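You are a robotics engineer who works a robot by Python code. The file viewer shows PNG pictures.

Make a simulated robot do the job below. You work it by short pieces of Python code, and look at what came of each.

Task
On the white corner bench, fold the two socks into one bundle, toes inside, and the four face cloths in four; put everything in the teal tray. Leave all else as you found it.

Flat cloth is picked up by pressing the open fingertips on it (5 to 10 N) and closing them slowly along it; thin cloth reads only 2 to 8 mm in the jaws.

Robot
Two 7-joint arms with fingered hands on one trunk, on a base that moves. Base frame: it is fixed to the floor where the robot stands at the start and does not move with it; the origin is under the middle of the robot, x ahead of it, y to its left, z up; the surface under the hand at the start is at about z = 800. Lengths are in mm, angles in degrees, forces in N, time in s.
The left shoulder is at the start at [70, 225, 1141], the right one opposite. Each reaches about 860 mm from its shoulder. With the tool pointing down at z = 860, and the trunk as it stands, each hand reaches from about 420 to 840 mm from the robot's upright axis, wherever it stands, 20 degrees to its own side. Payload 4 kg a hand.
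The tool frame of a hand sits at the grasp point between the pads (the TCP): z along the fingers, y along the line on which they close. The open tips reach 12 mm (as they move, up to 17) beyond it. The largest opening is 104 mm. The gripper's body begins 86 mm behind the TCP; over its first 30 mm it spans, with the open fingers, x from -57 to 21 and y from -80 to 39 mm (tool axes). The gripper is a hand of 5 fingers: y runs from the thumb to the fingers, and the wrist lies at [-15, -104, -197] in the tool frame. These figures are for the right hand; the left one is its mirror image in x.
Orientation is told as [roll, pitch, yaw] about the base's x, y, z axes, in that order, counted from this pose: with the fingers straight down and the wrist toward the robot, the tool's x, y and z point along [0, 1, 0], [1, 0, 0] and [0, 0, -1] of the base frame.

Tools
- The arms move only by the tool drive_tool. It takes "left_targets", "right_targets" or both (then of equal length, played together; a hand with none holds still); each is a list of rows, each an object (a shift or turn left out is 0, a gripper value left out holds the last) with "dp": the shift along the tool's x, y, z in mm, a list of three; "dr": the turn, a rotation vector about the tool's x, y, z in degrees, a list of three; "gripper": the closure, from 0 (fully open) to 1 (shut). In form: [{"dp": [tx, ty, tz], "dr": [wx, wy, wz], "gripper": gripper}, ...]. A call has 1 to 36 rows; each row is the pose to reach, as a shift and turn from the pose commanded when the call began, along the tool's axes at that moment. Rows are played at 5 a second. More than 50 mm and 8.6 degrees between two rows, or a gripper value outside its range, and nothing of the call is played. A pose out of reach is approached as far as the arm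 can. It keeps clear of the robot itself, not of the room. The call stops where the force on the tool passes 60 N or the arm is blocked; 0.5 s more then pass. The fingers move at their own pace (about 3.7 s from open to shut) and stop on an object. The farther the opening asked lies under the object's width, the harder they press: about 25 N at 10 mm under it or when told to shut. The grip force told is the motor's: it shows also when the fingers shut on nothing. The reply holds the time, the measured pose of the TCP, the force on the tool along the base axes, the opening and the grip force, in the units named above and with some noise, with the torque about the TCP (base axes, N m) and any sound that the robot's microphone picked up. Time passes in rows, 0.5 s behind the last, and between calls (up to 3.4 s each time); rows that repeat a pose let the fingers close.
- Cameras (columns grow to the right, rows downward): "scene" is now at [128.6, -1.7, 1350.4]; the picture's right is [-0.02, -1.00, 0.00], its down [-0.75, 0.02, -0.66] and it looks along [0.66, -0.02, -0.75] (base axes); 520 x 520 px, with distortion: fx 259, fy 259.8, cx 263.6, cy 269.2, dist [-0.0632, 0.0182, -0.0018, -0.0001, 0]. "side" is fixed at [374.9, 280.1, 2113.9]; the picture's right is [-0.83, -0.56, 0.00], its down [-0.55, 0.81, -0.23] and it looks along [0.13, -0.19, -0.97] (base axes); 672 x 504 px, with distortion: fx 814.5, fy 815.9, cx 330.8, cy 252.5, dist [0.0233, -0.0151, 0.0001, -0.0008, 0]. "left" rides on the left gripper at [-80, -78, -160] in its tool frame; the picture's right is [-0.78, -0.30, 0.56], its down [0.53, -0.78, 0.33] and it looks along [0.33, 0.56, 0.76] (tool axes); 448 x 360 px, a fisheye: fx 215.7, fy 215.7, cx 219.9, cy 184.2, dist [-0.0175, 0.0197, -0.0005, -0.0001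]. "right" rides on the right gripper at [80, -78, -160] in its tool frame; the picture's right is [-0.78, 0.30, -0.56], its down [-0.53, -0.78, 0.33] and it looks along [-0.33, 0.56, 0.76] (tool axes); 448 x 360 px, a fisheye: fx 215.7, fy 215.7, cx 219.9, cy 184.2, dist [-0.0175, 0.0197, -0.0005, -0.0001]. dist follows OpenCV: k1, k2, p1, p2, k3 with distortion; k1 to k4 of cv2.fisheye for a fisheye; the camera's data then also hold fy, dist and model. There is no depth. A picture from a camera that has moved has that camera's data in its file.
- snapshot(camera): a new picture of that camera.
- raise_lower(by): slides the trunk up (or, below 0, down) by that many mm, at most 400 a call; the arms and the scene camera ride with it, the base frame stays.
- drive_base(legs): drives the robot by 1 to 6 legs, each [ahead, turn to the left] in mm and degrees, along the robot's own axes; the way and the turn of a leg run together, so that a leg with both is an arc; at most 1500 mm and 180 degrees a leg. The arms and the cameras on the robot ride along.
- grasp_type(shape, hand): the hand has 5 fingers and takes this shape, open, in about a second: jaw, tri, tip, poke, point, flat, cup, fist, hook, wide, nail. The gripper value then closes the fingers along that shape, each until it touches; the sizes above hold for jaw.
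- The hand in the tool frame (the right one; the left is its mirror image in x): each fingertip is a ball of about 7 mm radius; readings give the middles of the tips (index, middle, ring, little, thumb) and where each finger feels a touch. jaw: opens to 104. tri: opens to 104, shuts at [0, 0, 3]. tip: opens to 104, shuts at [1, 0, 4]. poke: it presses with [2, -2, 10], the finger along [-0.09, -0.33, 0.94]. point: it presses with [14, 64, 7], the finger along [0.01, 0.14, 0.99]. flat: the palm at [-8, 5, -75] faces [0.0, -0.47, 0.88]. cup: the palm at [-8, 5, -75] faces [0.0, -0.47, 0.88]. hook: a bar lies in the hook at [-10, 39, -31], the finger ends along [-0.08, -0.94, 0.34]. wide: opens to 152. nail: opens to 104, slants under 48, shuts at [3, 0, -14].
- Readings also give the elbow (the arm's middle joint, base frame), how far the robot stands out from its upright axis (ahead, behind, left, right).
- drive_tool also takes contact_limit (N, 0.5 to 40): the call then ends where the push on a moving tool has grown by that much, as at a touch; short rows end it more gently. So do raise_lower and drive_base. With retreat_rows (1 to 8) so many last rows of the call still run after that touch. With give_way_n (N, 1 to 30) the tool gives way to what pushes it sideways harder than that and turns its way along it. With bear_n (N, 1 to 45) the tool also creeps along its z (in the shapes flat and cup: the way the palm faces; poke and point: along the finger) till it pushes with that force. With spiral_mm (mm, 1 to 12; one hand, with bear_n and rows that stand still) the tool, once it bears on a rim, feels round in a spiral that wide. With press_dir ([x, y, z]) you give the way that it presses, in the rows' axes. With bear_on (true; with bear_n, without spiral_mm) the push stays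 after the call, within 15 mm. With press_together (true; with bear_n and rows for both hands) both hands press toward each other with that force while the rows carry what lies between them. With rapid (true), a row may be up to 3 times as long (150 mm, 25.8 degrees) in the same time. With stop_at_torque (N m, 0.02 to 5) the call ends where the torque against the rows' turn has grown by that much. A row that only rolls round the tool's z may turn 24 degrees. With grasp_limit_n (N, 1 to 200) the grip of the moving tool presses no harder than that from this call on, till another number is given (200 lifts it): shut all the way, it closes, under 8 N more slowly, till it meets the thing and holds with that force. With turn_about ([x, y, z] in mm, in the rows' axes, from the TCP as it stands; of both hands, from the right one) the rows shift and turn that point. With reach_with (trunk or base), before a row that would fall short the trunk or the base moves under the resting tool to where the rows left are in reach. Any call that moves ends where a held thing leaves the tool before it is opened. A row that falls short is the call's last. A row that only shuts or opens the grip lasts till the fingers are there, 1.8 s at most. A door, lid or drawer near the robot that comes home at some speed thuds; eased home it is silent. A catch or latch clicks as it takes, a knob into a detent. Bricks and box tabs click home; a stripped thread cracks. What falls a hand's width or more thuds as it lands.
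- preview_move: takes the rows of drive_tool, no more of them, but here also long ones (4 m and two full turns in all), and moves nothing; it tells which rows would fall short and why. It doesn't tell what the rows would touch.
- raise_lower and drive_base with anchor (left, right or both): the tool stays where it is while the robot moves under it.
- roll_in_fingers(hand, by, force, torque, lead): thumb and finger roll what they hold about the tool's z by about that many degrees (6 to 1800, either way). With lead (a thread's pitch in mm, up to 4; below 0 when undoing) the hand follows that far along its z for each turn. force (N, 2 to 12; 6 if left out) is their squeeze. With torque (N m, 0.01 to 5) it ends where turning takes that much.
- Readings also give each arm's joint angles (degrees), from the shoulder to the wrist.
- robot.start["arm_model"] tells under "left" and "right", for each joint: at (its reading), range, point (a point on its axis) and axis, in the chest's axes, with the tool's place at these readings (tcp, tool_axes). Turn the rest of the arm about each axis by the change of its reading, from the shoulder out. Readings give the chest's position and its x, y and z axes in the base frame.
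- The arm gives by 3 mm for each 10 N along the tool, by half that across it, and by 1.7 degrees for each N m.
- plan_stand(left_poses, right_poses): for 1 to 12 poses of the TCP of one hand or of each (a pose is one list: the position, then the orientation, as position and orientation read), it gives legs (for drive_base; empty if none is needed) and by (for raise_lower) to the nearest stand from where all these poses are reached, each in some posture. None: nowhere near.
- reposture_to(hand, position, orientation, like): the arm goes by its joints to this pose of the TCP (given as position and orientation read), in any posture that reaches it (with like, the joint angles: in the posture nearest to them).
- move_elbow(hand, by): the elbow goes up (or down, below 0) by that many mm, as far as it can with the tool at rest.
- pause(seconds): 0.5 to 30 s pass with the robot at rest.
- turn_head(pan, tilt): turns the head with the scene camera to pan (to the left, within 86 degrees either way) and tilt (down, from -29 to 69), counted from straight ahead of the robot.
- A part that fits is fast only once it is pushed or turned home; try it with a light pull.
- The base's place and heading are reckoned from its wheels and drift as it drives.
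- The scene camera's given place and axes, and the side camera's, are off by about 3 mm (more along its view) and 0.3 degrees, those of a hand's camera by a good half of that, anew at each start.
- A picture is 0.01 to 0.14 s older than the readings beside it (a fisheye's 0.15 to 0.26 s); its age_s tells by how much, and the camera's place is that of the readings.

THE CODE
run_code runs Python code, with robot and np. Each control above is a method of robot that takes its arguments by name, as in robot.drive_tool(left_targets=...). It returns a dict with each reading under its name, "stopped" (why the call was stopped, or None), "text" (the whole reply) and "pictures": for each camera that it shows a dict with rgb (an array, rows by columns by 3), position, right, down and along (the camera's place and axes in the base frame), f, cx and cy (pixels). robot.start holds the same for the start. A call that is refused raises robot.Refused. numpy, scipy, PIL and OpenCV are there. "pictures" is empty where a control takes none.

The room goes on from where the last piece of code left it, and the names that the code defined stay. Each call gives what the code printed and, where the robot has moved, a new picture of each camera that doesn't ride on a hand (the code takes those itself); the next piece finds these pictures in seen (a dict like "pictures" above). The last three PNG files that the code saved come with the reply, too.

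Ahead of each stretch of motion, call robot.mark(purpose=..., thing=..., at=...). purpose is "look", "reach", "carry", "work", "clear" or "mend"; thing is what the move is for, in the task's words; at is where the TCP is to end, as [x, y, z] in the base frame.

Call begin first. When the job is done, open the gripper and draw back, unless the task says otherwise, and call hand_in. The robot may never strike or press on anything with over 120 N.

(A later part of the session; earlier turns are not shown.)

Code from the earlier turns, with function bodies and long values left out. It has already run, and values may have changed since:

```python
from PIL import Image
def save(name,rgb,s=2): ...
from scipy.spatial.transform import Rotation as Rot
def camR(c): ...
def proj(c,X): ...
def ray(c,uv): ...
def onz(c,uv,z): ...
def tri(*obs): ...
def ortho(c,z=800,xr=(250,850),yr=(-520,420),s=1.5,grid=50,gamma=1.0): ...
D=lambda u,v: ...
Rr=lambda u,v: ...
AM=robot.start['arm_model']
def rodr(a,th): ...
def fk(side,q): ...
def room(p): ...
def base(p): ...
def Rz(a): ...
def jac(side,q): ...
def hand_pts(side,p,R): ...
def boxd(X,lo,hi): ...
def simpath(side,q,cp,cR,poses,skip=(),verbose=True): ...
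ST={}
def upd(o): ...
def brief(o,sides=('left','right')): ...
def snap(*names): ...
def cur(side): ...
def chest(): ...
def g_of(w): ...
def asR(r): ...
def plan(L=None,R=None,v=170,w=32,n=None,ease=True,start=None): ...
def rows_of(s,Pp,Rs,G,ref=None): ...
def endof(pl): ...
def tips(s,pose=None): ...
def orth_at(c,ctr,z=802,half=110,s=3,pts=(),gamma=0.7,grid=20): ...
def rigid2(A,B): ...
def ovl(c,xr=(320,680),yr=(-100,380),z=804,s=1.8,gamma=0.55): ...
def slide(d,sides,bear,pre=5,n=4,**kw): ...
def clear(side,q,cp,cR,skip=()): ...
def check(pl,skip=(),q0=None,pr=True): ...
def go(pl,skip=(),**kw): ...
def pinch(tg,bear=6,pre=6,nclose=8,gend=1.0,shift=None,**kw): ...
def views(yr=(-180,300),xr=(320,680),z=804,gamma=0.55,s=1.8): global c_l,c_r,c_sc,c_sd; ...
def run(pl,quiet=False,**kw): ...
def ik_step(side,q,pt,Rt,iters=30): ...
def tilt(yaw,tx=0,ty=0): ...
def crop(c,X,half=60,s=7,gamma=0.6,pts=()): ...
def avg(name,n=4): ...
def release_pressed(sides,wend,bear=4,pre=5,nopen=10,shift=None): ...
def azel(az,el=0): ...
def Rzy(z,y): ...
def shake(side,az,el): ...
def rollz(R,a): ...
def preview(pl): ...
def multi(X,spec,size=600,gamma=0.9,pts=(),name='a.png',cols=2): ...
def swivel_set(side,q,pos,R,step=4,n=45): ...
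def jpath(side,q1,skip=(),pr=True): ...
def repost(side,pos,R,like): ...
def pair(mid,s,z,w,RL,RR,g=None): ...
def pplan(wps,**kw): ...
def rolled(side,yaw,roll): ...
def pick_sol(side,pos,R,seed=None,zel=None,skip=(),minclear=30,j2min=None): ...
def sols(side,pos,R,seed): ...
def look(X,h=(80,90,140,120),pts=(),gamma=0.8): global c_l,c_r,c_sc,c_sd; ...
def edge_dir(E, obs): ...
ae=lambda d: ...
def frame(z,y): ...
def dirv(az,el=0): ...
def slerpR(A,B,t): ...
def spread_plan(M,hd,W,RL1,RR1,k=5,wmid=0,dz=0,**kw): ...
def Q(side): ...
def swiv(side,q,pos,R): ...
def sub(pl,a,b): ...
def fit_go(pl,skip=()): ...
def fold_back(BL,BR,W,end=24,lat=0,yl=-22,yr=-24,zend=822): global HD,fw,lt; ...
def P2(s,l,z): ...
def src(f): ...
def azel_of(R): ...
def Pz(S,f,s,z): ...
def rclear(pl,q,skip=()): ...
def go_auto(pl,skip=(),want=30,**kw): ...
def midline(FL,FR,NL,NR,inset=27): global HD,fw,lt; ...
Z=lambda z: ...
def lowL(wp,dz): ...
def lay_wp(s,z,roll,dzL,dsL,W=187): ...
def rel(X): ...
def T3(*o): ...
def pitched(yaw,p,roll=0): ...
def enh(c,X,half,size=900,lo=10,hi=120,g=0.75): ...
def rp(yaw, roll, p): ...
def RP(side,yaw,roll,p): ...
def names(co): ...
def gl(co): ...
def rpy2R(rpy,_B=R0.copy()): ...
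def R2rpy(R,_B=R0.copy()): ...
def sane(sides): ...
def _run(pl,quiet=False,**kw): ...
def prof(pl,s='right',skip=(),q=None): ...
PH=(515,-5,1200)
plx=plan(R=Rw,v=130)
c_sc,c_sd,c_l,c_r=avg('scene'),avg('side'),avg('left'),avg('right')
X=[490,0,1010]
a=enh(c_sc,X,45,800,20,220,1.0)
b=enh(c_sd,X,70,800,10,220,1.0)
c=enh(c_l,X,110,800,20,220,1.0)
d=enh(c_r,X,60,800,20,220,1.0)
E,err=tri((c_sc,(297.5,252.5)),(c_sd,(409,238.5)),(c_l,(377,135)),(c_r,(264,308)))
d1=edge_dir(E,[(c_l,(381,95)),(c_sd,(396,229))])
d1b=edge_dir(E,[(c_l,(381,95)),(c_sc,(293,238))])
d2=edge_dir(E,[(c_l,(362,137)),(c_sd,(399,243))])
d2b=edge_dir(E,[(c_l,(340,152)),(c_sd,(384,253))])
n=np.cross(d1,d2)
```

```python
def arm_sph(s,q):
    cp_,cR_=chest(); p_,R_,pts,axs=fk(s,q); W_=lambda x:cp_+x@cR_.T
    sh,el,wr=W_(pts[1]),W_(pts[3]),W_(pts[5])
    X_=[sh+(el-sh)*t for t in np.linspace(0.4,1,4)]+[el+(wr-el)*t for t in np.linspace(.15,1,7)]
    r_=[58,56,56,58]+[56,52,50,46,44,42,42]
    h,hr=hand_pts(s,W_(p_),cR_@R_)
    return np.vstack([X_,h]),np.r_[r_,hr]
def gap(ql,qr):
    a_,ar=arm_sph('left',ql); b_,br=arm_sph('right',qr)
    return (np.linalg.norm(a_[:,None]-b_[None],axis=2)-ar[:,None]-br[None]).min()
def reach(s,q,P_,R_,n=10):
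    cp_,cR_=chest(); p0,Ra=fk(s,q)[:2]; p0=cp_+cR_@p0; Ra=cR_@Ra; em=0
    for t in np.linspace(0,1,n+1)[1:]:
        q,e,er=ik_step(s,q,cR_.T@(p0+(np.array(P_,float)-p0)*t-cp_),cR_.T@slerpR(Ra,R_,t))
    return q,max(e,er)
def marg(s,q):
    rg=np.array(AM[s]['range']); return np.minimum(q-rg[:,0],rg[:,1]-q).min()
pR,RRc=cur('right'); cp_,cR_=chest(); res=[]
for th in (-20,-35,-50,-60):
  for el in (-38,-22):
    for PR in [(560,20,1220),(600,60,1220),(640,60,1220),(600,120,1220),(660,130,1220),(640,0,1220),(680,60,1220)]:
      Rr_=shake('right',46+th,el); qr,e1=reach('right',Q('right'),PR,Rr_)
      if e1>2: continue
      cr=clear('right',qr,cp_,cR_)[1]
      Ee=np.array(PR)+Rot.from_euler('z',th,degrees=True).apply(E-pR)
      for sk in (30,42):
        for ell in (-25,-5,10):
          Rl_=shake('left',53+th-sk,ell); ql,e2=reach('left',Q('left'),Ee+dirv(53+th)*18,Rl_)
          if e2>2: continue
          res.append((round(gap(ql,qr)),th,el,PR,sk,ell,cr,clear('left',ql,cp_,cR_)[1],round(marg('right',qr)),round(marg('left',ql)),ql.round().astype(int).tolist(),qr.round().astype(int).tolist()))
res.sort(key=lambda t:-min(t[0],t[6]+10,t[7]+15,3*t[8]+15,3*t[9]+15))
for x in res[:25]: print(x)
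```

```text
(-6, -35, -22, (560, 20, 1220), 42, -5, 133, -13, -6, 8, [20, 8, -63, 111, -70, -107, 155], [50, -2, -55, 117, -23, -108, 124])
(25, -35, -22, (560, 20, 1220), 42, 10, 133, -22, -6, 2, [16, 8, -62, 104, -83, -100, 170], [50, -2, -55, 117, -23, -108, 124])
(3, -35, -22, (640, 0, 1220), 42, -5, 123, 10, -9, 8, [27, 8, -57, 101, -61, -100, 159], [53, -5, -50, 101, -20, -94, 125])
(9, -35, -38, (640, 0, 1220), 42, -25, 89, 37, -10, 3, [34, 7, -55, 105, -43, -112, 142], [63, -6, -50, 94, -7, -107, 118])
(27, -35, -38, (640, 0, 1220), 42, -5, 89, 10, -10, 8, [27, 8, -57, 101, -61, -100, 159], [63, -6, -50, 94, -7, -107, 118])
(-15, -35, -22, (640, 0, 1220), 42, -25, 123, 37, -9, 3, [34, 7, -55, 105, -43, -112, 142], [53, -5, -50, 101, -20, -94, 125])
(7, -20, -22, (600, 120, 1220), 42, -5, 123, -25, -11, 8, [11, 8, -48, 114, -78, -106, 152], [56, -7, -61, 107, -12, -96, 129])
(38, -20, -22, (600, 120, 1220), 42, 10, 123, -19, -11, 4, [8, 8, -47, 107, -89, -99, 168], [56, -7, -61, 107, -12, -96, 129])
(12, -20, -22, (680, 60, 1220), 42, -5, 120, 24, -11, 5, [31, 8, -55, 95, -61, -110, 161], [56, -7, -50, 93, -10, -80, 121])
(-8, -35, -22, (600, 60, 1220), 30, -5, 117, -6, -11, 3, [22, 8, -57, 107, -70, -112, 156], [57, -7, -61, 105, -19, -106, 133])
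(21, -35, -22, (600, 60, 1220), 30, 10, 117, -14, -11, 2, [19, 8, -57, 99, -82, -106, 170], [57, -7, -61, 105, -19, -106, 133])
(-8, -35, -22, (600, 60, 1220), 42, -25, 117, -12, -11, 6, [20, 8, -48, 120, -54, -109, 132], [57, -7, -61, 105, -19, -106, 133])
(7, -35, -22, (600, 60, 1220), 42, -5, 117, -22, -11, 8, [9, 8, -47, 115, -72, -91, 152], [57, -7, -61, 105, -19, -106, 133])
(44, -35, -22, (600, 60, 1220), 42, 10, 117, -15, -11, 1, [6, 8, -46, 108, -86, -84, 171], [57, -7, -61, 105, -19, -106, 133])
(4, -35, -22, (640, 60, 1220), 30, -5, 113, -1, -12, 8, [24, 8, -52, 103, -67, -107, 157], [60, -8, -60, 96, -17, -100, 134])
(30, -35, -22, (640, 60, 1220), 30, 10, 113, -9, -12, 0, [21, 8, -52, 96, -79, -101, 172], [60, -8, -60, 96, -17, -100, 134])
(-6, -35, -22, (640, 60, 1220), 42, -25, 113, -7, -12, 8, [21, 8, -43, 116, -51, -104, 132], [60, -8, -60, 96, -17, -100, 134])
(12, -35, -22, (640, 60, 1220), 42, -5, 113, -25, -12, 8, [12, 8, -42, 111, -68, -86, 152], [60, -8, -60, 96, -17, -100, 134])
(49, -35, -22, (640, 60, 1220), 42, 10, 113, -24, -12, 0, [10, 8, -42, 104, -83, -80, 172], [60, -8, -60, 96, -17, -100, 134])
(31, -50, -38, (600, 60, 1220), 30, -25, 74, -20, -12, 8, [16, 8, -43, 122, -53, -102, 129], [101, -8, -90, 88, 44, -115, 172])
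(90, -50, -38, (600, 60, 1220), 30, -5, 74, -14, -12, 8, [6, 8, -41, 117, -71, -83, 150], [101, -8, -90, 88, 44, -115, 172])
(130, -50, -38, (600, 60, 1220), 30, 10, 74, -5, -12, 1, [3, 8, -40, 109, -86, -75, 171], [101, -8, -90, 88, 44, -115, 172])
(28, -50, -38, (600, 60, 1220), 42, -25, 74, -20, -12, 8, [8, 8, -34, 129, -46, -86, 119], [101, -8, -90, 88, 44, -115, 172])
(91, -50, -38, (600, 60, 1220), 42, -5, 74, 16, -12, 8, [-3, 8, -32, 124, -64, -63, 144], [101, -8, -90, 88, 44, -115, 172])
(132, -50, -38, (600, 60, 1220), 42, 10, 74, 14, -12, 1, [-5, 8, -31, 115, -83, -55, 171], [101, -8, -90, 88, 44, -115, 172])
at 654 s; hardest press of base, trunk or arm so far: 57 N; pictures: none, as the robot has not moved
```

```python
for PR in [(600,20,1200),(640,20,1190),(660,40,1200),(600,-20,1150),(640,0,1150)]:
  for az in (35,20,5,-8):
    for el in (-38,-52,-65):
        Rr_=shake('right',az,el); qr,e1=reach('right',Q('right'),PR,Rr_,n=8)
        cl=clear('right',qr,cp_,cR_)
        if e1<2: print(PR,az,el,'ear az',round(-127+az-46-1.04*(-38-el)),qr.round().astype(int).tolist(),cl)
```

```text
(600, 20, 1200) 35 -38 ear az -138 [55, 4, -45, 110, 9, -95, 104] ('brk', 83, array([ 263., -163., 1096.]))
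(600, 20, 1200) 35 -52 ear az -153 [64, 1, -47, 102, 15, -106, 99] ('brk', 55, array([ 292., -157., 1141.]))
(600, 20, 1200) 35 -65 ear az -166 [71, -3, -50, 93, 20, -113, 94] ('brk', 44, array([ 312., -144., 1181.]))
(600, 20, 1200) 20 -38 ear az -153 [57, -2, -51, 107, -4, -106, 114] ('brk', 97, array([ 281., -134., 1106.]))
(600, 20, 1200) 20 -52 ear az -168 [67, -4, -52, 98, 8, -115, 111] ('brk', 63, array([ 307., -135., 1157.]))
(600, 20, 1200) 20 -65 ear az -181 [85, -1, -67, 87, 36, -115, 120] ('rail', 18, array([ 320., -158., 1253.]))
(600, 20, 1200) 5 -52 ear az -183 [91, 0, -78, 90, 39, -115, 147] ('brk', 17, array([ 321., -159., 1283.]))
(600, 20, 1200) 5 -65 ear az -196 [97, -4, -81, 79, 52, -115, 140] ('brk', 44, array([ 325., -138., 1316.]))
(600, 20, 1200) -8 -52 ear az -196 [101, -6, -90, 81, 54, -115, 163] ('brk', 64, array([ 325., -125., 1337.]))
(600, 20, 1200) -8 -65 ear az -209 [104, -9, -90, 70, 65, -115, 152] ('brk', 88, array([ 326., -106., 1351.]))
(640, 20, 1190) 35 -38 ear az -138 [56, 1, -46, 101, 8, -88, 103] ('brk', 88, array([ 271., -153., 1101.]))
(640, 20, 1190) 35 -52 ear az -153 [65, -2, -48, 93, 14, -99, 97] ('brk', 60, array([ 299., -146., 1147.]))
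(640, 20, 1190) 35 -65 ear az -166 [73, -5, -50, 83, 19, -106, 92] ('brk', 54, array([ 318., -131., 1188.]))
(640, 20, 1190) 20 -38 ear az -153 [58, -4, -50, 97, -4, -99, 114] ('brk', 100, array([ 287., -124., 1111.]))
(640, 20, 1190) 20 -52 ear az -168 [67, -7, -51, 88, 5, -108, 108] ('brk', 80, array([ 311., -116., 1155.]))
(640, 20, 1190) 20 -65 ear az -181 [75, -10, -53, 77, 14, -113, 104] ('brk', 75, array([ 328., -105., 1201.]))
(640, 20, 1190) 5 -38 ear az -168 [63, -9, -55, 90, -11, -110, 126] ('brk', 106, array([ 306.,  -98., 1134.]))
(640, 20, 1190) 5 -52 ear az -183 [77, -8, -63, 80, 14, -115, 129] ('brk', 65, array([ 327., -114., 1209.]))
(640, 20, 1190) 5 -65 ear az -196 [89, -10, -71, 67, 35, -115, 128] ('rail', 71, array([ 335., -105., 1272.]))
(640, 20, 1190) -8 -38 ear az -181 [87, -8, -82, 79, 25, -115, 160] ('rail', 59, array([ 333., -118., 1260.]))
(640, 20, 1190) -8 -52 ear az -196 [96, -10, -86, 70, 46, -112, 155] ('brk', 78, array([ 334., -103., 1310.]))
(660, 40, 1200) 35 -38 ear az -138 [59, -3, -46, 95, 7, -87, 104] ('brk', 88, array([ 287., -135., 1117.]))
(660, 40, 1200) 35 -52 ear az -153 [68, -6, -48, 86, 14, -97, 98] ('brk', 68, array([ 311., -126., 1163.]))
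(660, 40, 1200) 35 -65 ear az -166 [76, -10, -51, 75, 18, -104, 92] ('brk', 72, array([ 328., -108., 1206.]))
(660, 40, 1200) 20 -38 ear az -153 [61, -8, -51, 91, -5, -98, 115] ('brk', 104, array([ 301., -105., 1127.]))
(660, 40, 1200) 20 -52 ear az -168 [71, -10, -53, 81, 8, -105, 111] ('brk', 83, array([ 323., -103., 1181.]))
(660, 40, 1200) 20 -65 ear az -181 [86, -10, -65, 68, 30, -107, 113] ('rail', 71, array([ 335., -106., 1260.]))
(660, 40, 1200) 5 -38 ear az -168 [72, -10, -63, 82, 0, -108, 135] ('brk', 84, array([ 323., -101., 1181.]))
(660, 40, 1200) 5 -52 ear az -183 [87, -10, -73, 72, 28, -109, 137] ('rail', 72, array([ 335., -105., 1265.]))
(600, -20, 1150) 35 -38 ear az -138 [48, 10, -44, 111, 8, -86, 102] ('wallR', 85, array([ 223., -186., 1063.]))
(600, -20, 1150) 35 -52 ear az -153 [57, 7, -47, 105, 14, -99, 97] ('brk', 64, array([ 258., -184., 1105.]))
(600, -20, 1150) 35 -65 ear az -166 [65, 4, -50, 97, 18, -108, 92] ('brk', 43, array([ 286., -174., 1143.]))
(600, -20, 1150) 20 -38 ear az -153 [50, 4, -49, 109, -5, -98, 113] ('brk', 109, array([ 244., -159., 1069.]))
(600, -20, 1150) 20 -52 ear az -168 [58, 2, -50, 102, 4, -109, 108] ('brk', 79, array([ 276., -156., 1111.]))
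(600, -20, 1150) 20 -65 ear az -181 [71, 2, -59, 92, 20, -115, 110] ('brk', 25, array([ 301., -168., 1176.]))
(600, -20, 1150) 5 -38 ear az -168 [52, -2, -54, 103, -16, -110, 122] ('brk', 121, array([ 267., -127., 1081.]))
(600, -20, 1150) 5 -65 ear az -196 [87, 2, -77, 85, 41, -115, 137] ('rail', 5, array([ 316., -171., 1259.]))
(600, -20, 1150) -8 -65 ear az -209 [95, -3, -88, 76, 55, -115, 151] ('brk', 35, array([ 324., -145., 1303.]))
(640, 0, 1150) 35 -38 ear az -138 [51, 5, -45, 101, 7, -83, 102] ('brk', 96, array([ 248., -164., 1077.]))
(640, 0, 1150) 35 -52 ear az -153 [60, 2, -48, 95, 13, -94, 97] ('brk', 70, array([ 280., -160., 1119.]))
(640, 0, 1150) 35 -65 ear az -166 [68, -2, -51, 85, 17, -103, 92] ('brk', 52, array([ 304., -146., 1159.]))
(640, 0, 1150) 20 -38 ear az -153 [53, -1, -50, 99, -6, -94, 114] ('brk', 114, array([ 266., -136., 1083.]))
(640, 0, 1150) 20 -52 ear az -168 [61, -4, -51, 91, 3, -104, 108] ('brk', 85, array([ 294., -130., 1126.]))
(640, 0, 1150) 20 -65 ear az -181 [69, -7, -52, 80, 10, -111, 102] ('brk', 75, array([ 315., -117., 1167.]))
(640, 0, 1150) 5 -38 ear az -168 [56, -7, -54, 91, -15, -105, 124] ('brk', 123, array([ 285., -105., 1099.]))
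(640, 0, 1150) 5 -52 ear az -183 [63, -10, -53, 83, -5, -113, 118] ('brk', 105, array([ 308.,  -97., 1139.]))
(640, 0, 1150) 5 -65 ear az -196 [79, -8, -65, 71, 23, -115, 123] ('brk', 64, array([ 329., -114., 1219.]))
(640, 0, 1150) -8 -38 ear az -181 [65, -9, -64, 82, -8, -115, 141] ('brk', 100, array([ 311.,  -99., 1146.]))
(640, 0, 1150) -8 -52 ear az -196 [84, -8, -78, 73, 29, -115, 150] ('rail', 59, array([ 332., -117., 1244.]))
at 654 s; hardest press of base, trunk or arm so far: 57 N; pictures: none, as the robot has not moved
```

```python
PH=(612,0,1180); Rh=shake('right',20,-63)
RLw=shake('left',-60,-28)
plx=plan(L=[((488,140,1015),RLw,g_of(46))],R=[(PH,Rh,1.0)],v=90,w=20)
r=check(plx); print(gap(r['left'],r['right']))
robot.mark(purpose='reach',thing='blue face cloth',at=[488,140,1015])
o=go(plx)
look([600,10,1040],h=(90,130,150,150))
```

```text
left rows 18 maxerr 0.1 q [-22, 8, -21, 143, -30, -57, 100] elb [111. 446. 963.] worst ('counter', 15, 2) min|j6| 54
right rows 18 maxerr 0.2 q [74, -2, -57, 88, 20, -115, 110] elb [ 314. -148. 1193.] worst ('brk', 35, 17) min|j6| 96
hands gap min 175 at 0 OK
174.22033800701206
left rows 18 maxerr 0.1 q [-22, 8, -21, 143, -30, -57, 100] elb [111. 446. 963.] worst ('counter', 15, 2) min|j6| 54
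right rows 18 maxerr 0.2 q [74, -2, -57, 88, 20, -115, 110] elb [ 314. -148. 1193.] worst ('brk', 35, 17) min|j6| 96
hands gap min 175 at 0 OK
t 657.7 stopped: None
  left [487.6, 140.2, 1014.7] [-62.1, 0.2, 30.0] F [0.1, -1.7, -0.8] w 44.8 gf 0.1 q [-24, 6, -20, 142, -29, -55, 97] elb [99.0, 436.0, 964.0]
  right [611.2, -0.2, 1180.3] [27.2, 0.0, -69.9] F [0.9, -1.5, 0.8] w 7.4 gf 15.0 q [83, 3, -69, 89, 35, -110, 121] elb [312.0, -177.0, 1242.0]
  * left joints allow a turn about the tool's z of: [310.0, -10.0]
  * right joints allow a turn about the tool's z of: [60.0, -110.0]
  * hardest press of base, trunk or arm so far: 57 N
  * stops so far: 3
at 659 s; hardest press of base, trunk or arm so far: 57 N; pictures: scene, side, a.png
```

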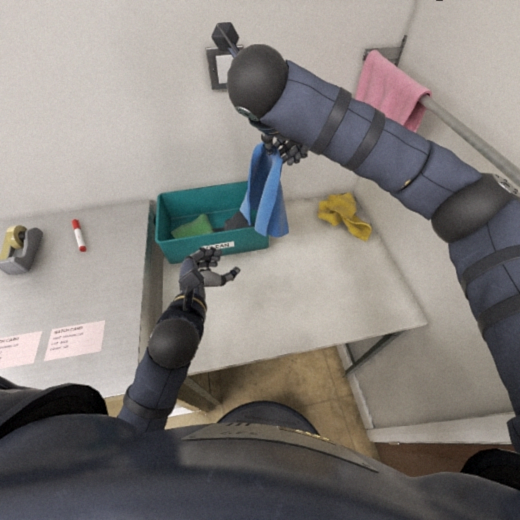

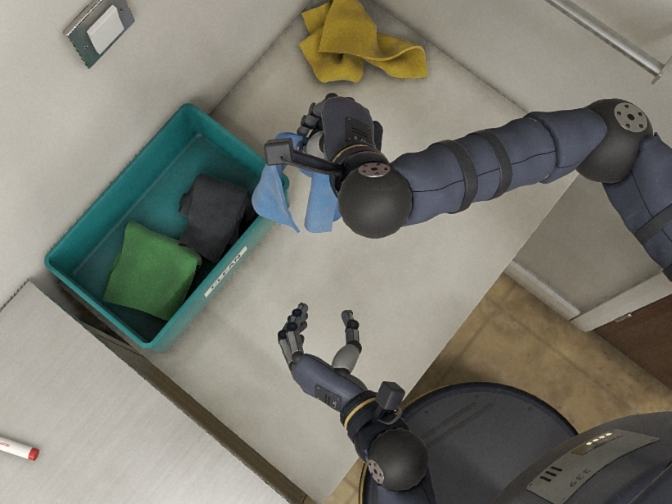

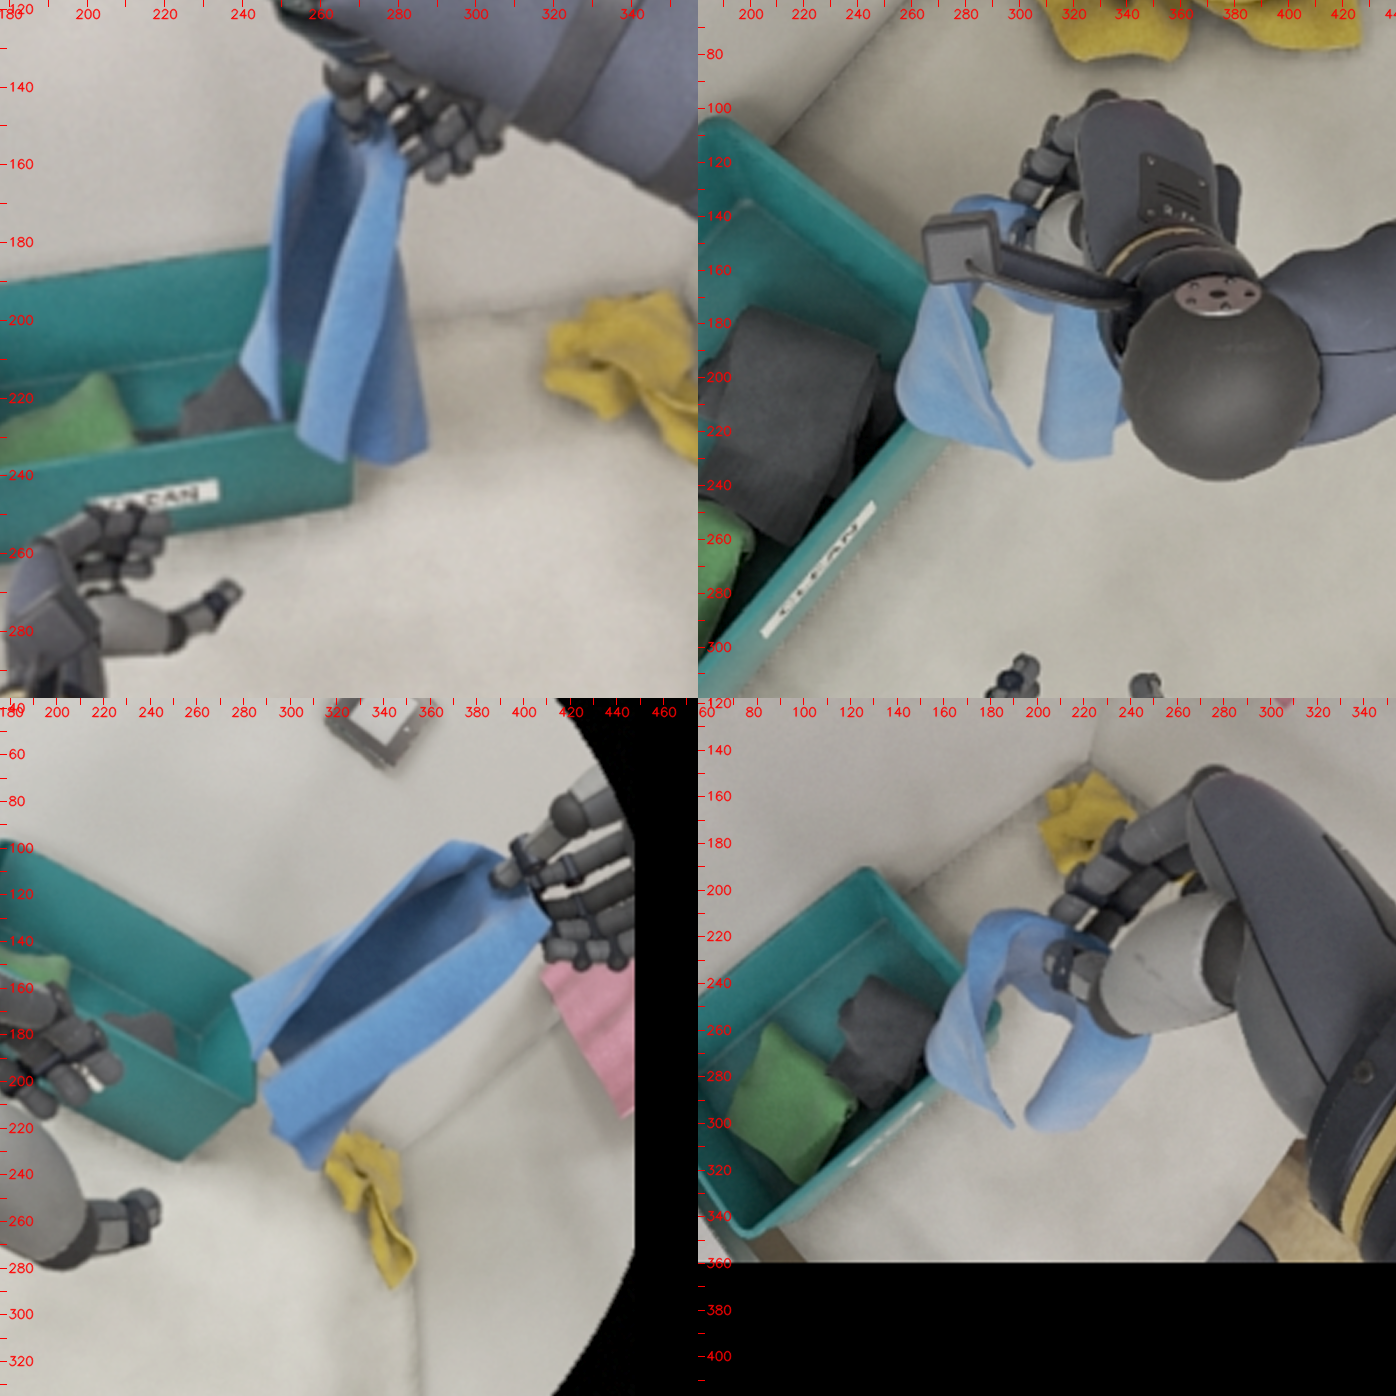

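```python
cp_,cR_=chest(); print(clear('right',Q('right'),cp_,cR_), room(np.array([ST['right_elbow']])))
c_sc,c_sd,c_l,c_r=avg('scene'),avg('side'),avg('left'),avg('right')
E,err=tri((c_sc,(250,226)),(c_sd,(304,232)),(c_l,(284,191)),(c_r,(190,301))); print('ear',E,err)
a=enh(c_sc,E,24,800,20,220,1.0); b=enh(c_sd,E,45,800,10,220,1.0); c=enh(c_l,E,40,800,20,220,1.0); d=enh(c_r,E,40,800,20,220,1.0)
Image.fromarray(np.vstack([np.hstack([a,b]),np.hstack([c,d])])).save('a.png')
```

```text
('rail', -2, array([ 312., -177., 1242.])) [[ 325.45398071 -150.84000277 1242.        ]]
ear [ 583.2   60.7 1008.2] [0.2, 3.5, 2.5, 1.5]
at 662 s; hardest press of base, trunk or arm so far: 57 N; pictures: a.png
```

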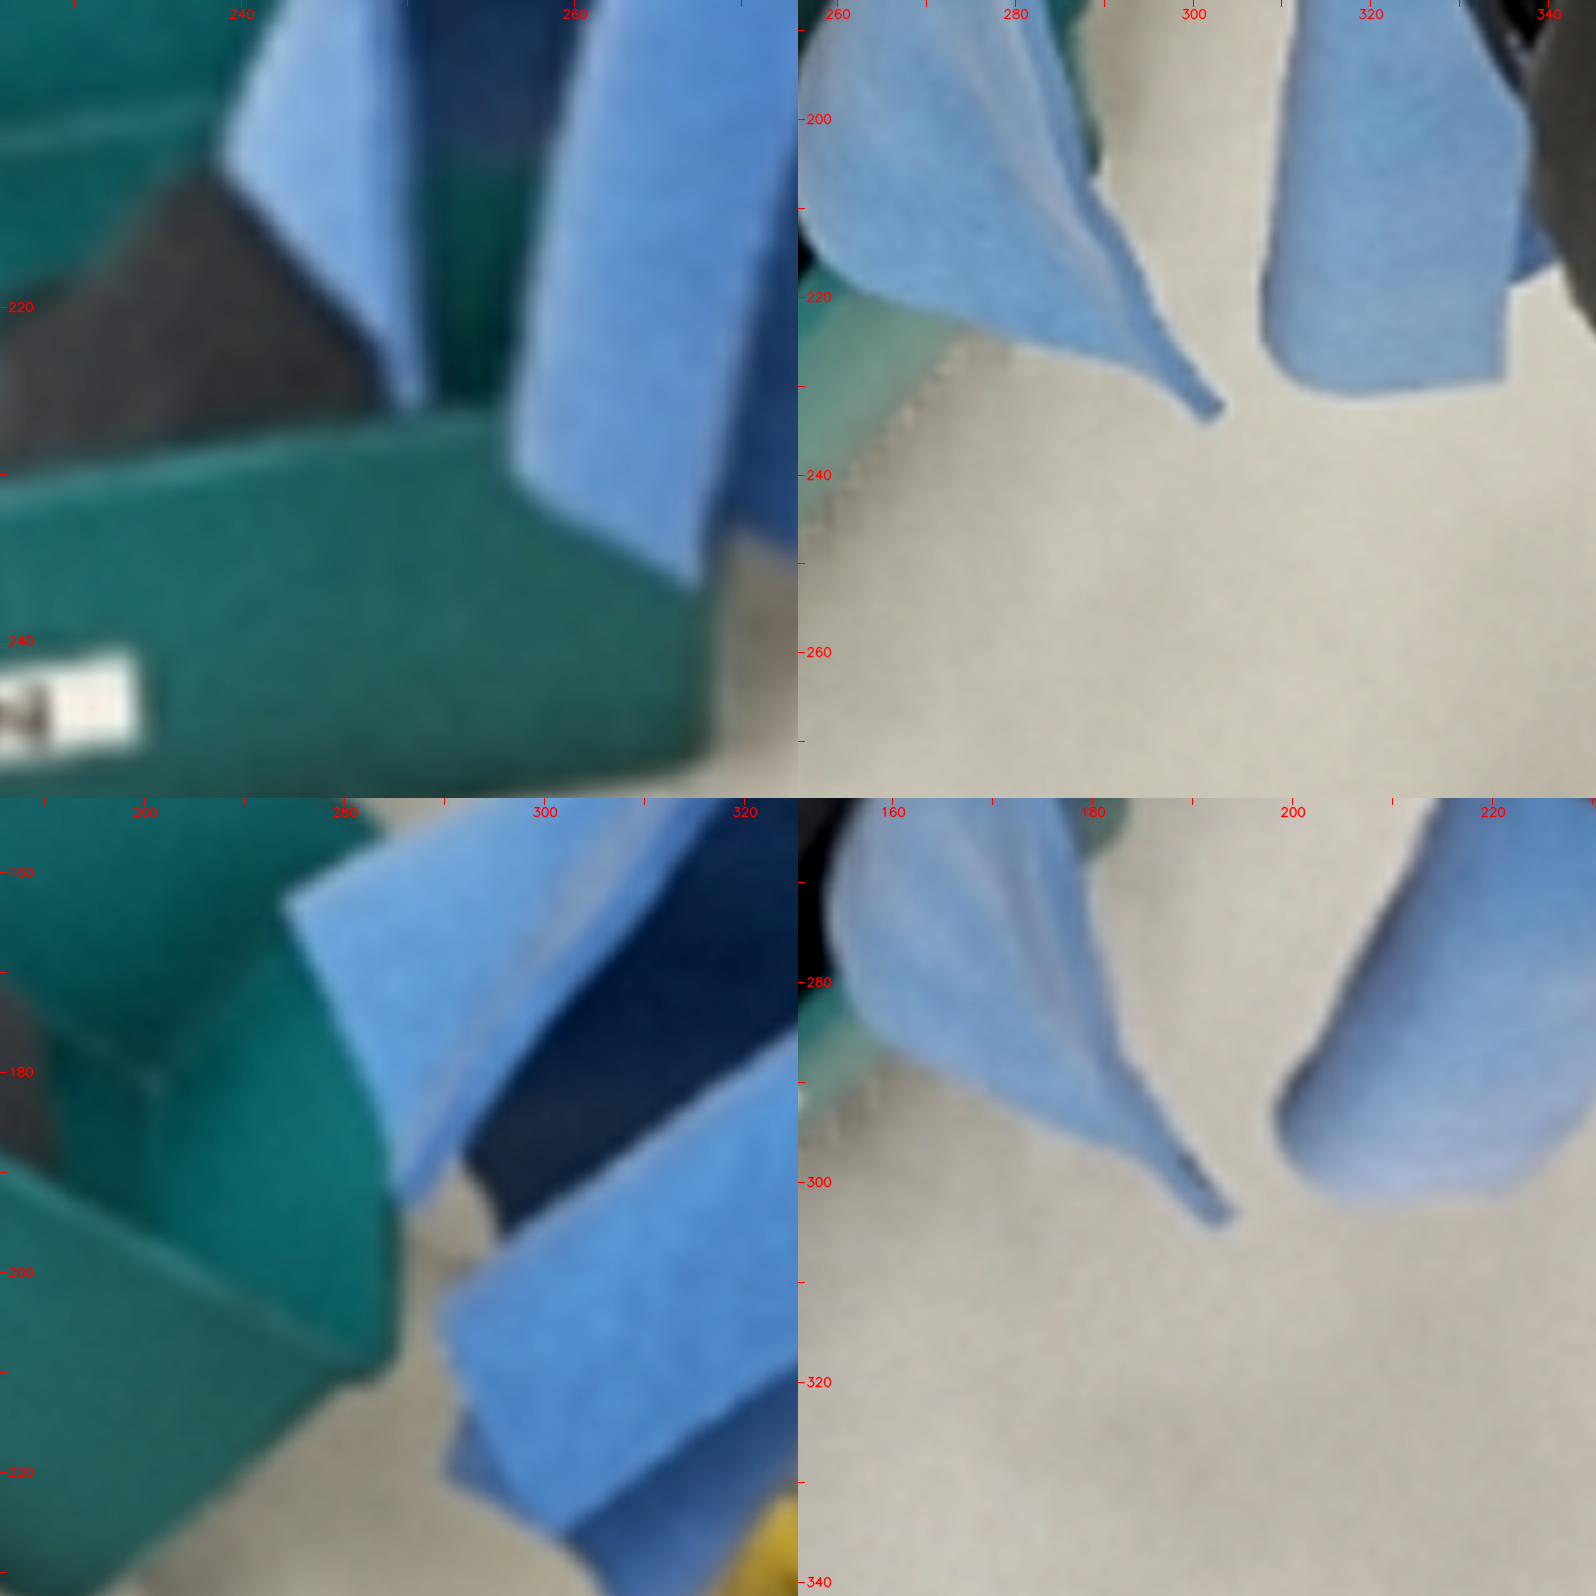

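```python
E,err=tri((c_sc,(250.3,226.5)),(c_sd,(302.5,233.5)),(c_l,(286.5,193.5)),(c_r,(193,304))); print('ear',E,err)
d1=edge_dir(E,[(c_l,(300,173)),(c_sd,(289,208))]); d1b=edge_dir(E,[(c_l,(300,173)),(c_r,(181,283))])
print('vertical edge',d1,d1b)
print('bottom edge pt',tri((c_l,(283.5,184)),(c_sd,(292,228.5)),(c_sc,(248,221.5)),(c_r,(183,297))))
print('bottom edge far',tri((c_l,(274,163.5)),(c_sd,(259,216)),(c_sc,(238.5,211.5))))
print('D fold',tri((c_l,(290,204)),(c_sd,(309,227)),(c_sc,(256,230)),(c_r,(200,296))))
print('D tip',tri((c_l,(302,226)),(c_sd,(335,229.5)),(c_sc,(267.5,237))))
print(ST['left_fingertips'])
```

```text
ear [ 579.1   61.3 1010.8] [0.3, 0.4, 0.1, 0.6]
vertical edge [ 0.75398032 -0.4560283  -0.47281271] [ 0.77687433 -0.26922621  0.5691955 ]
bottom edge pt (array([ 597.2,   63.2, 1009.5]), [1.0, 0.8, 0.6, 0.4])
bottom edge far (array([ 646.5,   74.2, 1002.3]), [0.2, 0.9, 0.4])
D fold (array([578.9,  45.3, 996.5]), [0.9, 0.6, 1.0, 0.8])
D tip (array([546.8,  27.4, 998.5]), [0.7, 0.4, 0.5])
[[-5.1, 30.3, 4.2], [11.0, 30.4, 3.7], [27.1, 29.7, 0.8], [43.4, 32.0, -12.2], [1.6, -30.3, 2.9]]
at 662 s; hardest press of base, trunk or arm so far: 57 N; pictures: none, as the robot has not moved
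```

```python
for az,el in [(-30,-15),(-34,-20),(-28,-22),(-36,-12)]:
    RLg=shake('left',az,el)
    plx=plan(L=[((520,88,1022),slerpR(cur('left')[1],RLg,0.6),g_of(32)),((552,62,1026),RLg,g_of(24)),((598,65,1026),RLg,g_of(24))],v=90,w=22)
    print(az,el); r=check(plx); print(round(gap(r['left'],Q('right'))))
```

```text
-30 -15
left rows 12 maxerr 0.1 q [17, 9, -48, 109, -57, -91, 148] elb [309. 358. 963.] worst ('counter', -24, 7) min|j6| 56
hands gap min 103 at 11 NOT OK
103
-34 -20
left rows 11 maxerr 0.1 q [16, 9, -45, 112, -52, -88, 140] elb [303. 361. 961.] worst ('counter', -24, 6) min|j6| 57
hands gap min 89 at 10 NOT OK
89
-28 -22
left rows 12 maxerr 0.1 q [22, 9, -50, 109, -50, -100, 144] elb [334. 347. 974.] worst ('counter', -24, 6) min|j6| 57
hands gap min 79 at 11 NOT OK
79
-36 -12
left rows 11 maxerr 0.1 q [11, 9, -42, 111, -59, -78, 147] elb [277. 373. 953.] worst ('counter', -25, 10) min|j6| 56
hands gap min 117 at 10 NOT OK
117
at 662 s; hardest press of base, trunk or arm so far: 57 N; pictures: none, as the robot has not moved
```

```python
for az,el in [(-34,-22),(-38,-28)]:
    RLg=shake('left',az,el); q,e=reach('left',Q('left'),(598,65,1026),RLg)
    print(az,el,e)
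    for s,e in swiv('left',q,(598,65,1026),RLg)[:22:2]: print('  ',np.round(s).astype(int).tolist(),clear('left',s,cp_,cR_),round(gap(s,Q('right'))))
print('now')
for s,e in swiv('left',Q('left'),*cur('left'))[:30:2]: print('  ',np.round(s).astype(int).tolist(),clear('left',s,cp_,cR_))
```

```text
-34 -22 0.005791800460680684
   [7, -3, -33, 113, -59, -77, 129] ('counter', 15, array([234., 319., 948.])) 83
   [9, 0, -35, 113, -57, -80, 131] ('counter', -1, array([250., 329., 950.])) 83
   [11, 3, -38, 113, -55, -83, 133] ('counter', -13, array([267., 339., 952.])) 83
   [13, 5, -41, 113, -53, -86, 135] ('counter', -20, array([283., 347., 955.])) 83
   [15, 8, -43, 113, -51, -89, 137] ('counter', -21, array([299., 355., 960.])) 83
   [18, 10, -46, 113, -49, -91, 139] ('counter', -18, array([315., 362., 966.])) 83
   [-3, -23, -18, 113, -69, -55, 117] ('trayF', 102, array([142., 242., 971.])) 83
   [23, 15, -52, 113, -45, -96, 144] ('counter', -4, array([346., 373., 980.])) 83
   [28, 18, -58, 113, -40, -101, 149] ('counter', 13, array([374., 381., 997.])) 83
   [34, 21, -64, 113, -35, -105, 154] ('counter', 32, array([ 400.,  386., 1016.])) 83
   [39, 23, -71, 113, -30, -108, 159] ('counter', 53, array([ 424.,  388., 1037.])) 83
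-38 -28 0.0036481424910836746
   [8, -3, -30, 115, -52, -78, 118] ('counter', 15, array([237., 315., 949.])) 67
   [10, 0, -33, 115, -50, -81, 120] ('counter', 0, array([253., 326., 951.])) 67
   [12, 3, -35, 115, -48, -84, 123] ('counter', -12, array([270., 336., 953.])) 67
   [14, 5, -38, 115, -46, -87, 125] ('counter', -20, array([286., 346., 956.])) 67
   [16, 8, -41, 115, -44, -89, 128] ('counter', -21, array([302., 355., 961.])) 67
   [18, 11, -43, 115, -42, -92, 131] ('counter', -17, array([318., 363., 967.])) 67
   [21, 13, -46, 115, -40, -94, 133] ('counter', -10, array([333., 370., 974.])) 67
   [26, 17, -52, 115, -36, -98, 139] ('counter', 6, array([363., 381., 990.])) 67
   [31, 21, -58, 115, -31, -102, 144] ('counter', 24, array([ 390.,  389., 1008.])) 67
   [37, 24, -64, 115, -26, -105, 150] ('counter', 45, array([ 415.,  395., 1029.])) 67
   [42, 26, -71, 115, -21, -107, 156] ('counter', 68, array([ 437.,  397., 1052.])) 67
now
   [-22, 9, -21, 142, -30, -57, 101] ('counter', 90, array([114., 450., 963.]))
   [-23, 6, -19, 142, -29, -55, 97] ('counter', 96, array([ 99., 436., 964.]))
   [-25, 2, -18, 142, -28, -53, 93] ('counter', 104, array([ 86., 422., 965.]))
   [-26, -1, -16, 142, -26, -52, 89] ('counter', 112, array([ 74., 407., 967.]))
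   [-16, 22, -29, 142, -34, -65, 116] ('counter', 61, array([178., 499., 970.]))
   [-14, 25, -31, 142, -34, -67, 119] ('counter', 55, array([195., 509., 975.]))
   [-12, 28, -34, 142, -34, -69, 123] ('counter', 45, array([212., 518., 980.]))
   [-9, 31, -37, 142, -34, -72, 126] ('counter', 36, array([230., 526., 985.]))
   [-7, 34, -39, 142, -34, -74, 129] ('counter', 31, array([247., 532., 992.]))
   [-4, 36, -42, 142, -34, -76, 132] ('counter', 28, array([263., 538., 999.]))
   [-1, 39, -46, 142, -34, -78, 135] ('counter', 29, array([ 280.,  542., 1006.]))
   [5, 43, -52, 142, -34, -81, 140] ('counter', 38, array([ 310.,  547., 1022.]))
   [12, 46, -59, 142, -33, -85, 146] ('counter', 54, array([ 338.,  549., 1038.]))
   [19, 48, -67, 142, -31, -88, 150] ('counter', 71, array([ 363.,  548., 1055.]))
   [26, 50, -74, 142, -30, -90, 155] ('counter', 87, array([ 385.,  545., 1071.]))
at 662 s; hardest press of base, trunk or arm so far: 57 N; pictures: none, as the robot has not moved
```

```python
RLg=shake('left',-35,-24); PG=np.array([598,65,1026.]); PP=np.array([548,63,1026.])
q,e=reach('left',Q('left'),PP,RLg)
S_=swiv('left',q,PP,RLg)
for s,e in S_:
    if 1005<e[2]<1075 and e[0]>300:
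        worst=min(clear('left',Q('left')+(s-Q('left'))*t,cp_,cR_)[1] for t in np.linspace(0,1,21))
        q2,e2=reach('left',s,PG,RLg)
        print(np.round(s).astype(int).tolist(),e.round(),'path',worst,'final',np.round(q2).astype(int).tolist(),clear('left',q2,cp_,cR_))
```

```text
[33, 19, -69, 118, -37, -112, 153] [ 393.  378. 1010.] path -24 final [35, 22, -65, 113, -32, -105, 153] ('counter', 38, array([ 408.,  388., 1022.]))
[36, 20, -72, 118, -34, -114, 155] [ 406.  378. 1020.] path -24 final [38, 23, -68, 113, -29, -107, 156] ('counter', 49, array([ 419.,  389., 1033.]))
[37, 21, -74, 118, -33, -115, 157] [ 412.  378. 1025.] path -23 final [39, 24, -70, 113, -28, -108, 157] ('counter', 54, array([ 425.,  390., 1038.]))
at 662 s; hardest press of base, trunk or arm so far: 57 N; pictures: none, as the robot has not moved
```

```python
RLg=shake('left',-37,-18); Rn=cur('left')[1]; pn=cur('left')[0]
def chain(s,q,wps,n=8):
    w=999; j6=0; j7=0; em=0
    for P_,R_ in wps:
        p0,Ra=fk(s,q)[:2]; p0=cp_+cR_@p0; Ra=cR_@Ra
        for t in np.linspace(0,1,n+1)[1:]:
            q,e,er=ik_step(s,q,cR_.T@(p0+(np.array(P_,float)-p0)*t-cp_),cR_.T@slerpR(Ra,R_,t))
            w=min(w,clear(s,q,cp_,cR_)[1]); j6=max(j6,abs(q[5])); j7=max(j7,abs(q[6])); em=max(em,e,er)
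    return q,w,round(j6),round(j7),round(em,1)
for f_ in (0.3,0.5,0.7):
    P1=pn+(PP-pn)*f_; R1=slerpR(Rn,RLg,f_); q,e=reach('left',Q('left'),P1,R1)
    for s,e in swiv('left',q,P1,R1):
        if 1015<e[2]<1080 and e[0]>280:
            worst=min(clear('left',Q('left')+(s-Q('left'))*t,cp_,cR_)[1] for t in np.linspace(0,1,21))
            q2,w,j6,j7,em=chain('left',s,[(PP,RLg),(PG,RLg)])
            print(f_,np.round(s).astype(int).tolist(),e.round(),'path',worst,'| then',w,j6,j7,em,clear('left',q2,cp_,cR_)[2])
```

```text
0.3 [20, 39, -66, 137, -36, -94, 150] [ 363.  502. 1023.] path -5 | then 6 103 154 0.1 [ 380.  400. 1002.]
0.3 [24, 40, -70, 137, -35, -95, 152] [ 376.  501. 1032.] path -6 | then 15 105 156 0.1 [ 392.  402. 1011.]
0.3 [27, 41, -73, 137, -34, -97, 155] [ 388.  500. 1042.] path -7 | then 24 107 159 0.1 [ 404.  403. 1021.]
0.3 [31, 41, -77, 137, -32, -99, 157] [ 400.  498. 1051.] path -9 | then 33 109 161 0.1 [ 415.  403. 1030.]
0.3 [34, 42, -81, 137, -31, -100, 159] [ 412.  495. 1060.] path -10 | then 43 111 163 0.1 [ 425.  403. 1040.]
0.3 [38, 42, -84, 137, -30, -102, 162] [ 422.  492. 1070.] path -12 | then 53 113 166 0.1 [ 435.  403. 1051.]
0.3 [41, 42, -88, 137, -28, -103, 164] [ 433.  488. 1080.] path -12 | then 63 114 168 0.1 [ 445.  401. 1061.]
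0.5 [25, 34, -69, 132, -38, -99, 152] [ 375.  470. 1017.] path -12 | then 14 105 156 0.2 [ 391.  402. 1011.]
0.5 [28, 35, -72, 132, -36, -101, 155] [ 388.  469. 1027.] path -13 | then 23 107 159 0.2 [ 403.  403. 1020.]
0.5 [31, 36, -76, 132, -34, -102, 157] [ 401.  468. 1036.] path -14 | then 33 109 161 0.2 [ 414.  403. 1030.]
0.5 [35, 36, -79, 132, -33, -104, 160] [ 413.  465. 1046.] path -15 | then 43 111 163 0.2 [ 425.  403. 1040.]
0.5 [38, 37, -83, 132, -31, -106, 162] [ 424.  462. 1057.] path -16 | then 53 113 166 0.2 [ 435.  403. 1051.]
0.5 [41, 37, -86, 132, -29, -107, 165] [ 435.  459. 1067.] path -16 | then 63 114 168 0.2 [ 445.  401. 1061.]
0.5 [45, 37, -90, 132, -27, -108, 168] [ 445.  455. 1078.] path -17 | then 68 115 170 0.2 [ 449.  401. 1066.]
0.7 [29, 29, -71, 127, -39, -103, 155] [ 387.  439. 1015.] path -17 | then 22 107 158 0.1 [ 402.  403. 1019.]
0.7 [32, 30, -75, 127, -37, -105, 158] [ 400.  438. 1025.] path -18 | then 32 109 161 0.1 [ 413.  403. 1029.]
0.7 [35, 31, -78, 127, -35, -107, 160] [ 412.  436. 1035.] path -19 | then 42 111 163 0.1 [ 424.  403. 1039.]
0.7 [38, 31, -81, 127, -32, -109, 163] [ 424.  433. 1046.] path -19 | then 52 113 166 0.1 [ 435.  403. 1050.]
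0.7 [42, 32, -85, 127, -30, -110, 166] [ 435.  430. 1057.] path -20 | then 63 114 168 0.1 [ 444.  401. 1061.]
0.7 [45, 32, -88, 127, -28, -112, 168] [ 445.  427. 1067.] path -20 | then 68 115 170 0.2 [ 449.  401. 1066.]
0.7 [48, 32, -91, 127, -26, -113, 171] [ 455.  422. 1079.] path -20 | then 68 115 172 0.2 [ 449.  401. 1066.]
at 662 s; hardest press of base, trunk or arm so far: 57 N; pictures: none, as the robot has not moved
```

```python
for dp_,fr in [((0,0,0),0.0),((5,0,8),0.1),((8,-5,12),0.15),((10,5,15),0.2),((15,-10,20),0.1)]:
    P1=pn+dp_; R1=slerpR(Rn,RLg,fr); q,e=reach('left',Q('left'),P1,R1)
    for s,e in swiv('left',q,P1,R1):
        if 1036<e[2]<1058 and e[0]>280:
            worst=min(clear('left',Q('left')+(s-Q('left'))*t,cp_,cR_)[1] for t in np.linspace(0,1,21))
            dev=max(np.linalg.norm(cp_+cR_@fk('left',Q('left')+(s-Q('left'))*t)[0]-pn) for t in np.linspace(0,1,11))
            q2,w,j6,j7,em=chain('left',s,[(PP,RLg),(PG,RLg)])
            print(dp_,fr,np.round(s).astype(int).tolist(),e.round(),'path',worst,'dev',round(dev),'| then',w,j6,j7,em,clear('left',q2,cp_,cR_)[2])
```

```text
(0, 0, 0) 0.0 [14, 47, -62, 142, -32, -85, 147] [ 345.  549. 1043.] path 11 dev 57 | then -4 100 151 0.1 [363. 397. 991.]
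(0, 0, 0) 0.0 [17, 48, -65, 142, -32, -87, 149] [ 358.  549. 1051.] path 8 dev 65 | then 3 102 153 0.1 [376. 399. 999.]
(5, 0, 8) 0.1 [17, 46, -64, 142, -33, -89, 149] [ 357.  541. 1044.] path 6 dev 61 | then 3 102 153 0.1 [375. 399. 999.]
(5, 0, 8) 0.1 [21, 47, -68, 142, -32, -91, 151] [ 369.  540. 1053.] path 4 dev 69 | then 11 104 155 0.1 [ 387.  401. 1007.]
(8, -5, 12) 0.15 [20, 45, -67, 142, -32, -92, 150] [ 367.  530. 1044.] path 2 dev 67 | then 9 104 155 0.1 [ 384.  401. 1005.]
(8, -5, 12) 0.15 [24, 46, -70, 142, -32, -94, 152] [ 379.  529. 1053.] path 0 dev 75 | then 17 106 157 0.1 [ 395.  402. 1014.]
(10, 5, 15) 0.2 [15, 45, -61, 143, -34, -90, 147] [ 349.  538. 1037.] path 7 dev 53 | then -2 101 152 0.1 [367. 397. 994.]
(10, 5, 15) 0.2 [18, 46, -65, 143, -33, -92, 150] [ 361.  538. 1045.] path 5 dev 60 | then 6 103 154 0.1 [ 379.  400. 1002.]
(10, 5, 15) 0.2 [22, 47, -68, 143, -32, -93, 152] [ 373.  537. 1054.] path 3 dev 68 | then 14 105 156 0.1 [ 391.  402. 1010.]
(15, -10, 20) 0.1 [20, 44, -62, 142, -29, -90, 146] [ 365.  528. 1041.] path 1 dev 65 | then 3 102 153 0.1 [375. 399. 999.]
(15, -10, 20) 0.1 [23, 45, -66, 142, -29, -92, 149] [ 378.  528. 1051.] path 0 dev 73 | then 11 104 155 0.1 [ 387.  401. 1008.]
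at 662 s; hardest press of base, trunk or arm so far: 57 N; pictures: none, as the robot has not moved
```

```python
robot.mark(purpose='reach',thing='blue face cloth',at=PG.tolist())
o=upd(robot.move_elbow(hand='left',by=100.)); brief(o,('left',))
cp_,cR_=chest(); print(clear('left',Q('left'),cp_,cR_))
```

```text
t 663.9 stopped: None
  left [488.1, 140.0, 1015.2] [-62.2, 0.0, 30.2] F [1.9, -0.4, 0.2] w 44.8 gf 0.0 q [22, 49, -71, 142, -31, -89, 153] elb [376.0, 546.0, 1064.0]
  * hardest press of base, trunk or arm so far: 57 N
  * stops so far: 3
('counter', 80, array([ 375.,  546., 1064.]))
at 664 s; hardest press of base, trunk or arm so far: 57 N; pictures: scene, side
```

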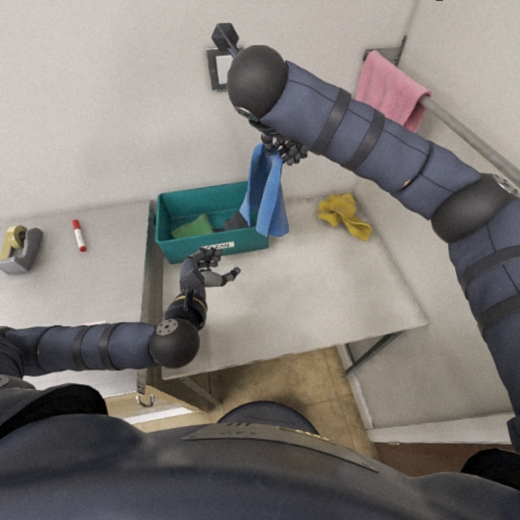

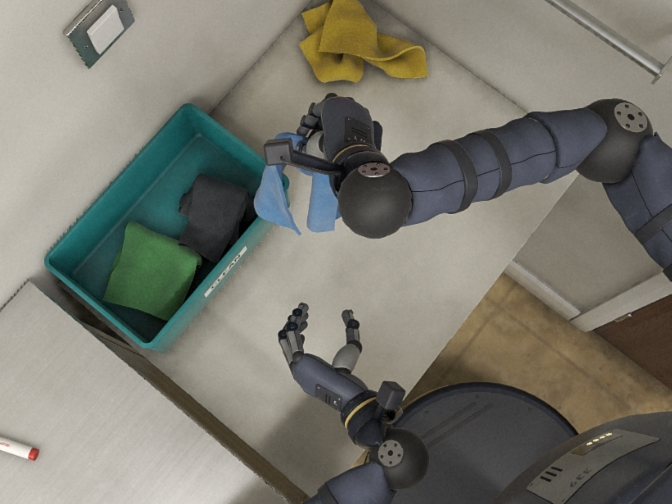

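```python
RLg=shake('left',-38,-17)
plx=plan(L=[((518,92,1022),slerpR(cur('left')[1],RLg,0.6),g_of(32)),((550,64,1026),RLg,g_of(24))],v=90,w=22)
preview(plx)
o=go(plx)
cp_,cR_=chest(); print(clear('left',Q('left'),cp_,cR_))
look([585,60,1020],h=(30,55,60,50),pts=[E,PG])
```

```text
preview: every row is in reach
left rows 8 maxerr 0.2 q [28, 22, -68, 118, -44, -104, 156] elb [ 377.  401. 1001.] worst ('counter', 17, 7) min|j6| 91
hands gap min 132 at 7 OK
t 667.4 stopped: None
  left [549.4, 63.5, 1025.7] [-72.6, 0.1, 51.8] F [-0.1, -0.7, -1.8] w 23.7 gf 0.1 q [18, 16, -57, 118, -52, -95, 148] elb [322.0, 394.0, 970.0]
  * left joints allow a turn about the tool's z of: [360.0, -70.0]
  * hardest press of base, trunk or arm so far: 57 N
  * stops so far: 3
('counter', -14, array([322., 394., 970.]))
at 667 s; hardest press of base, trunk or arm so far: 57 N; pictures: scene, side, a.png
```

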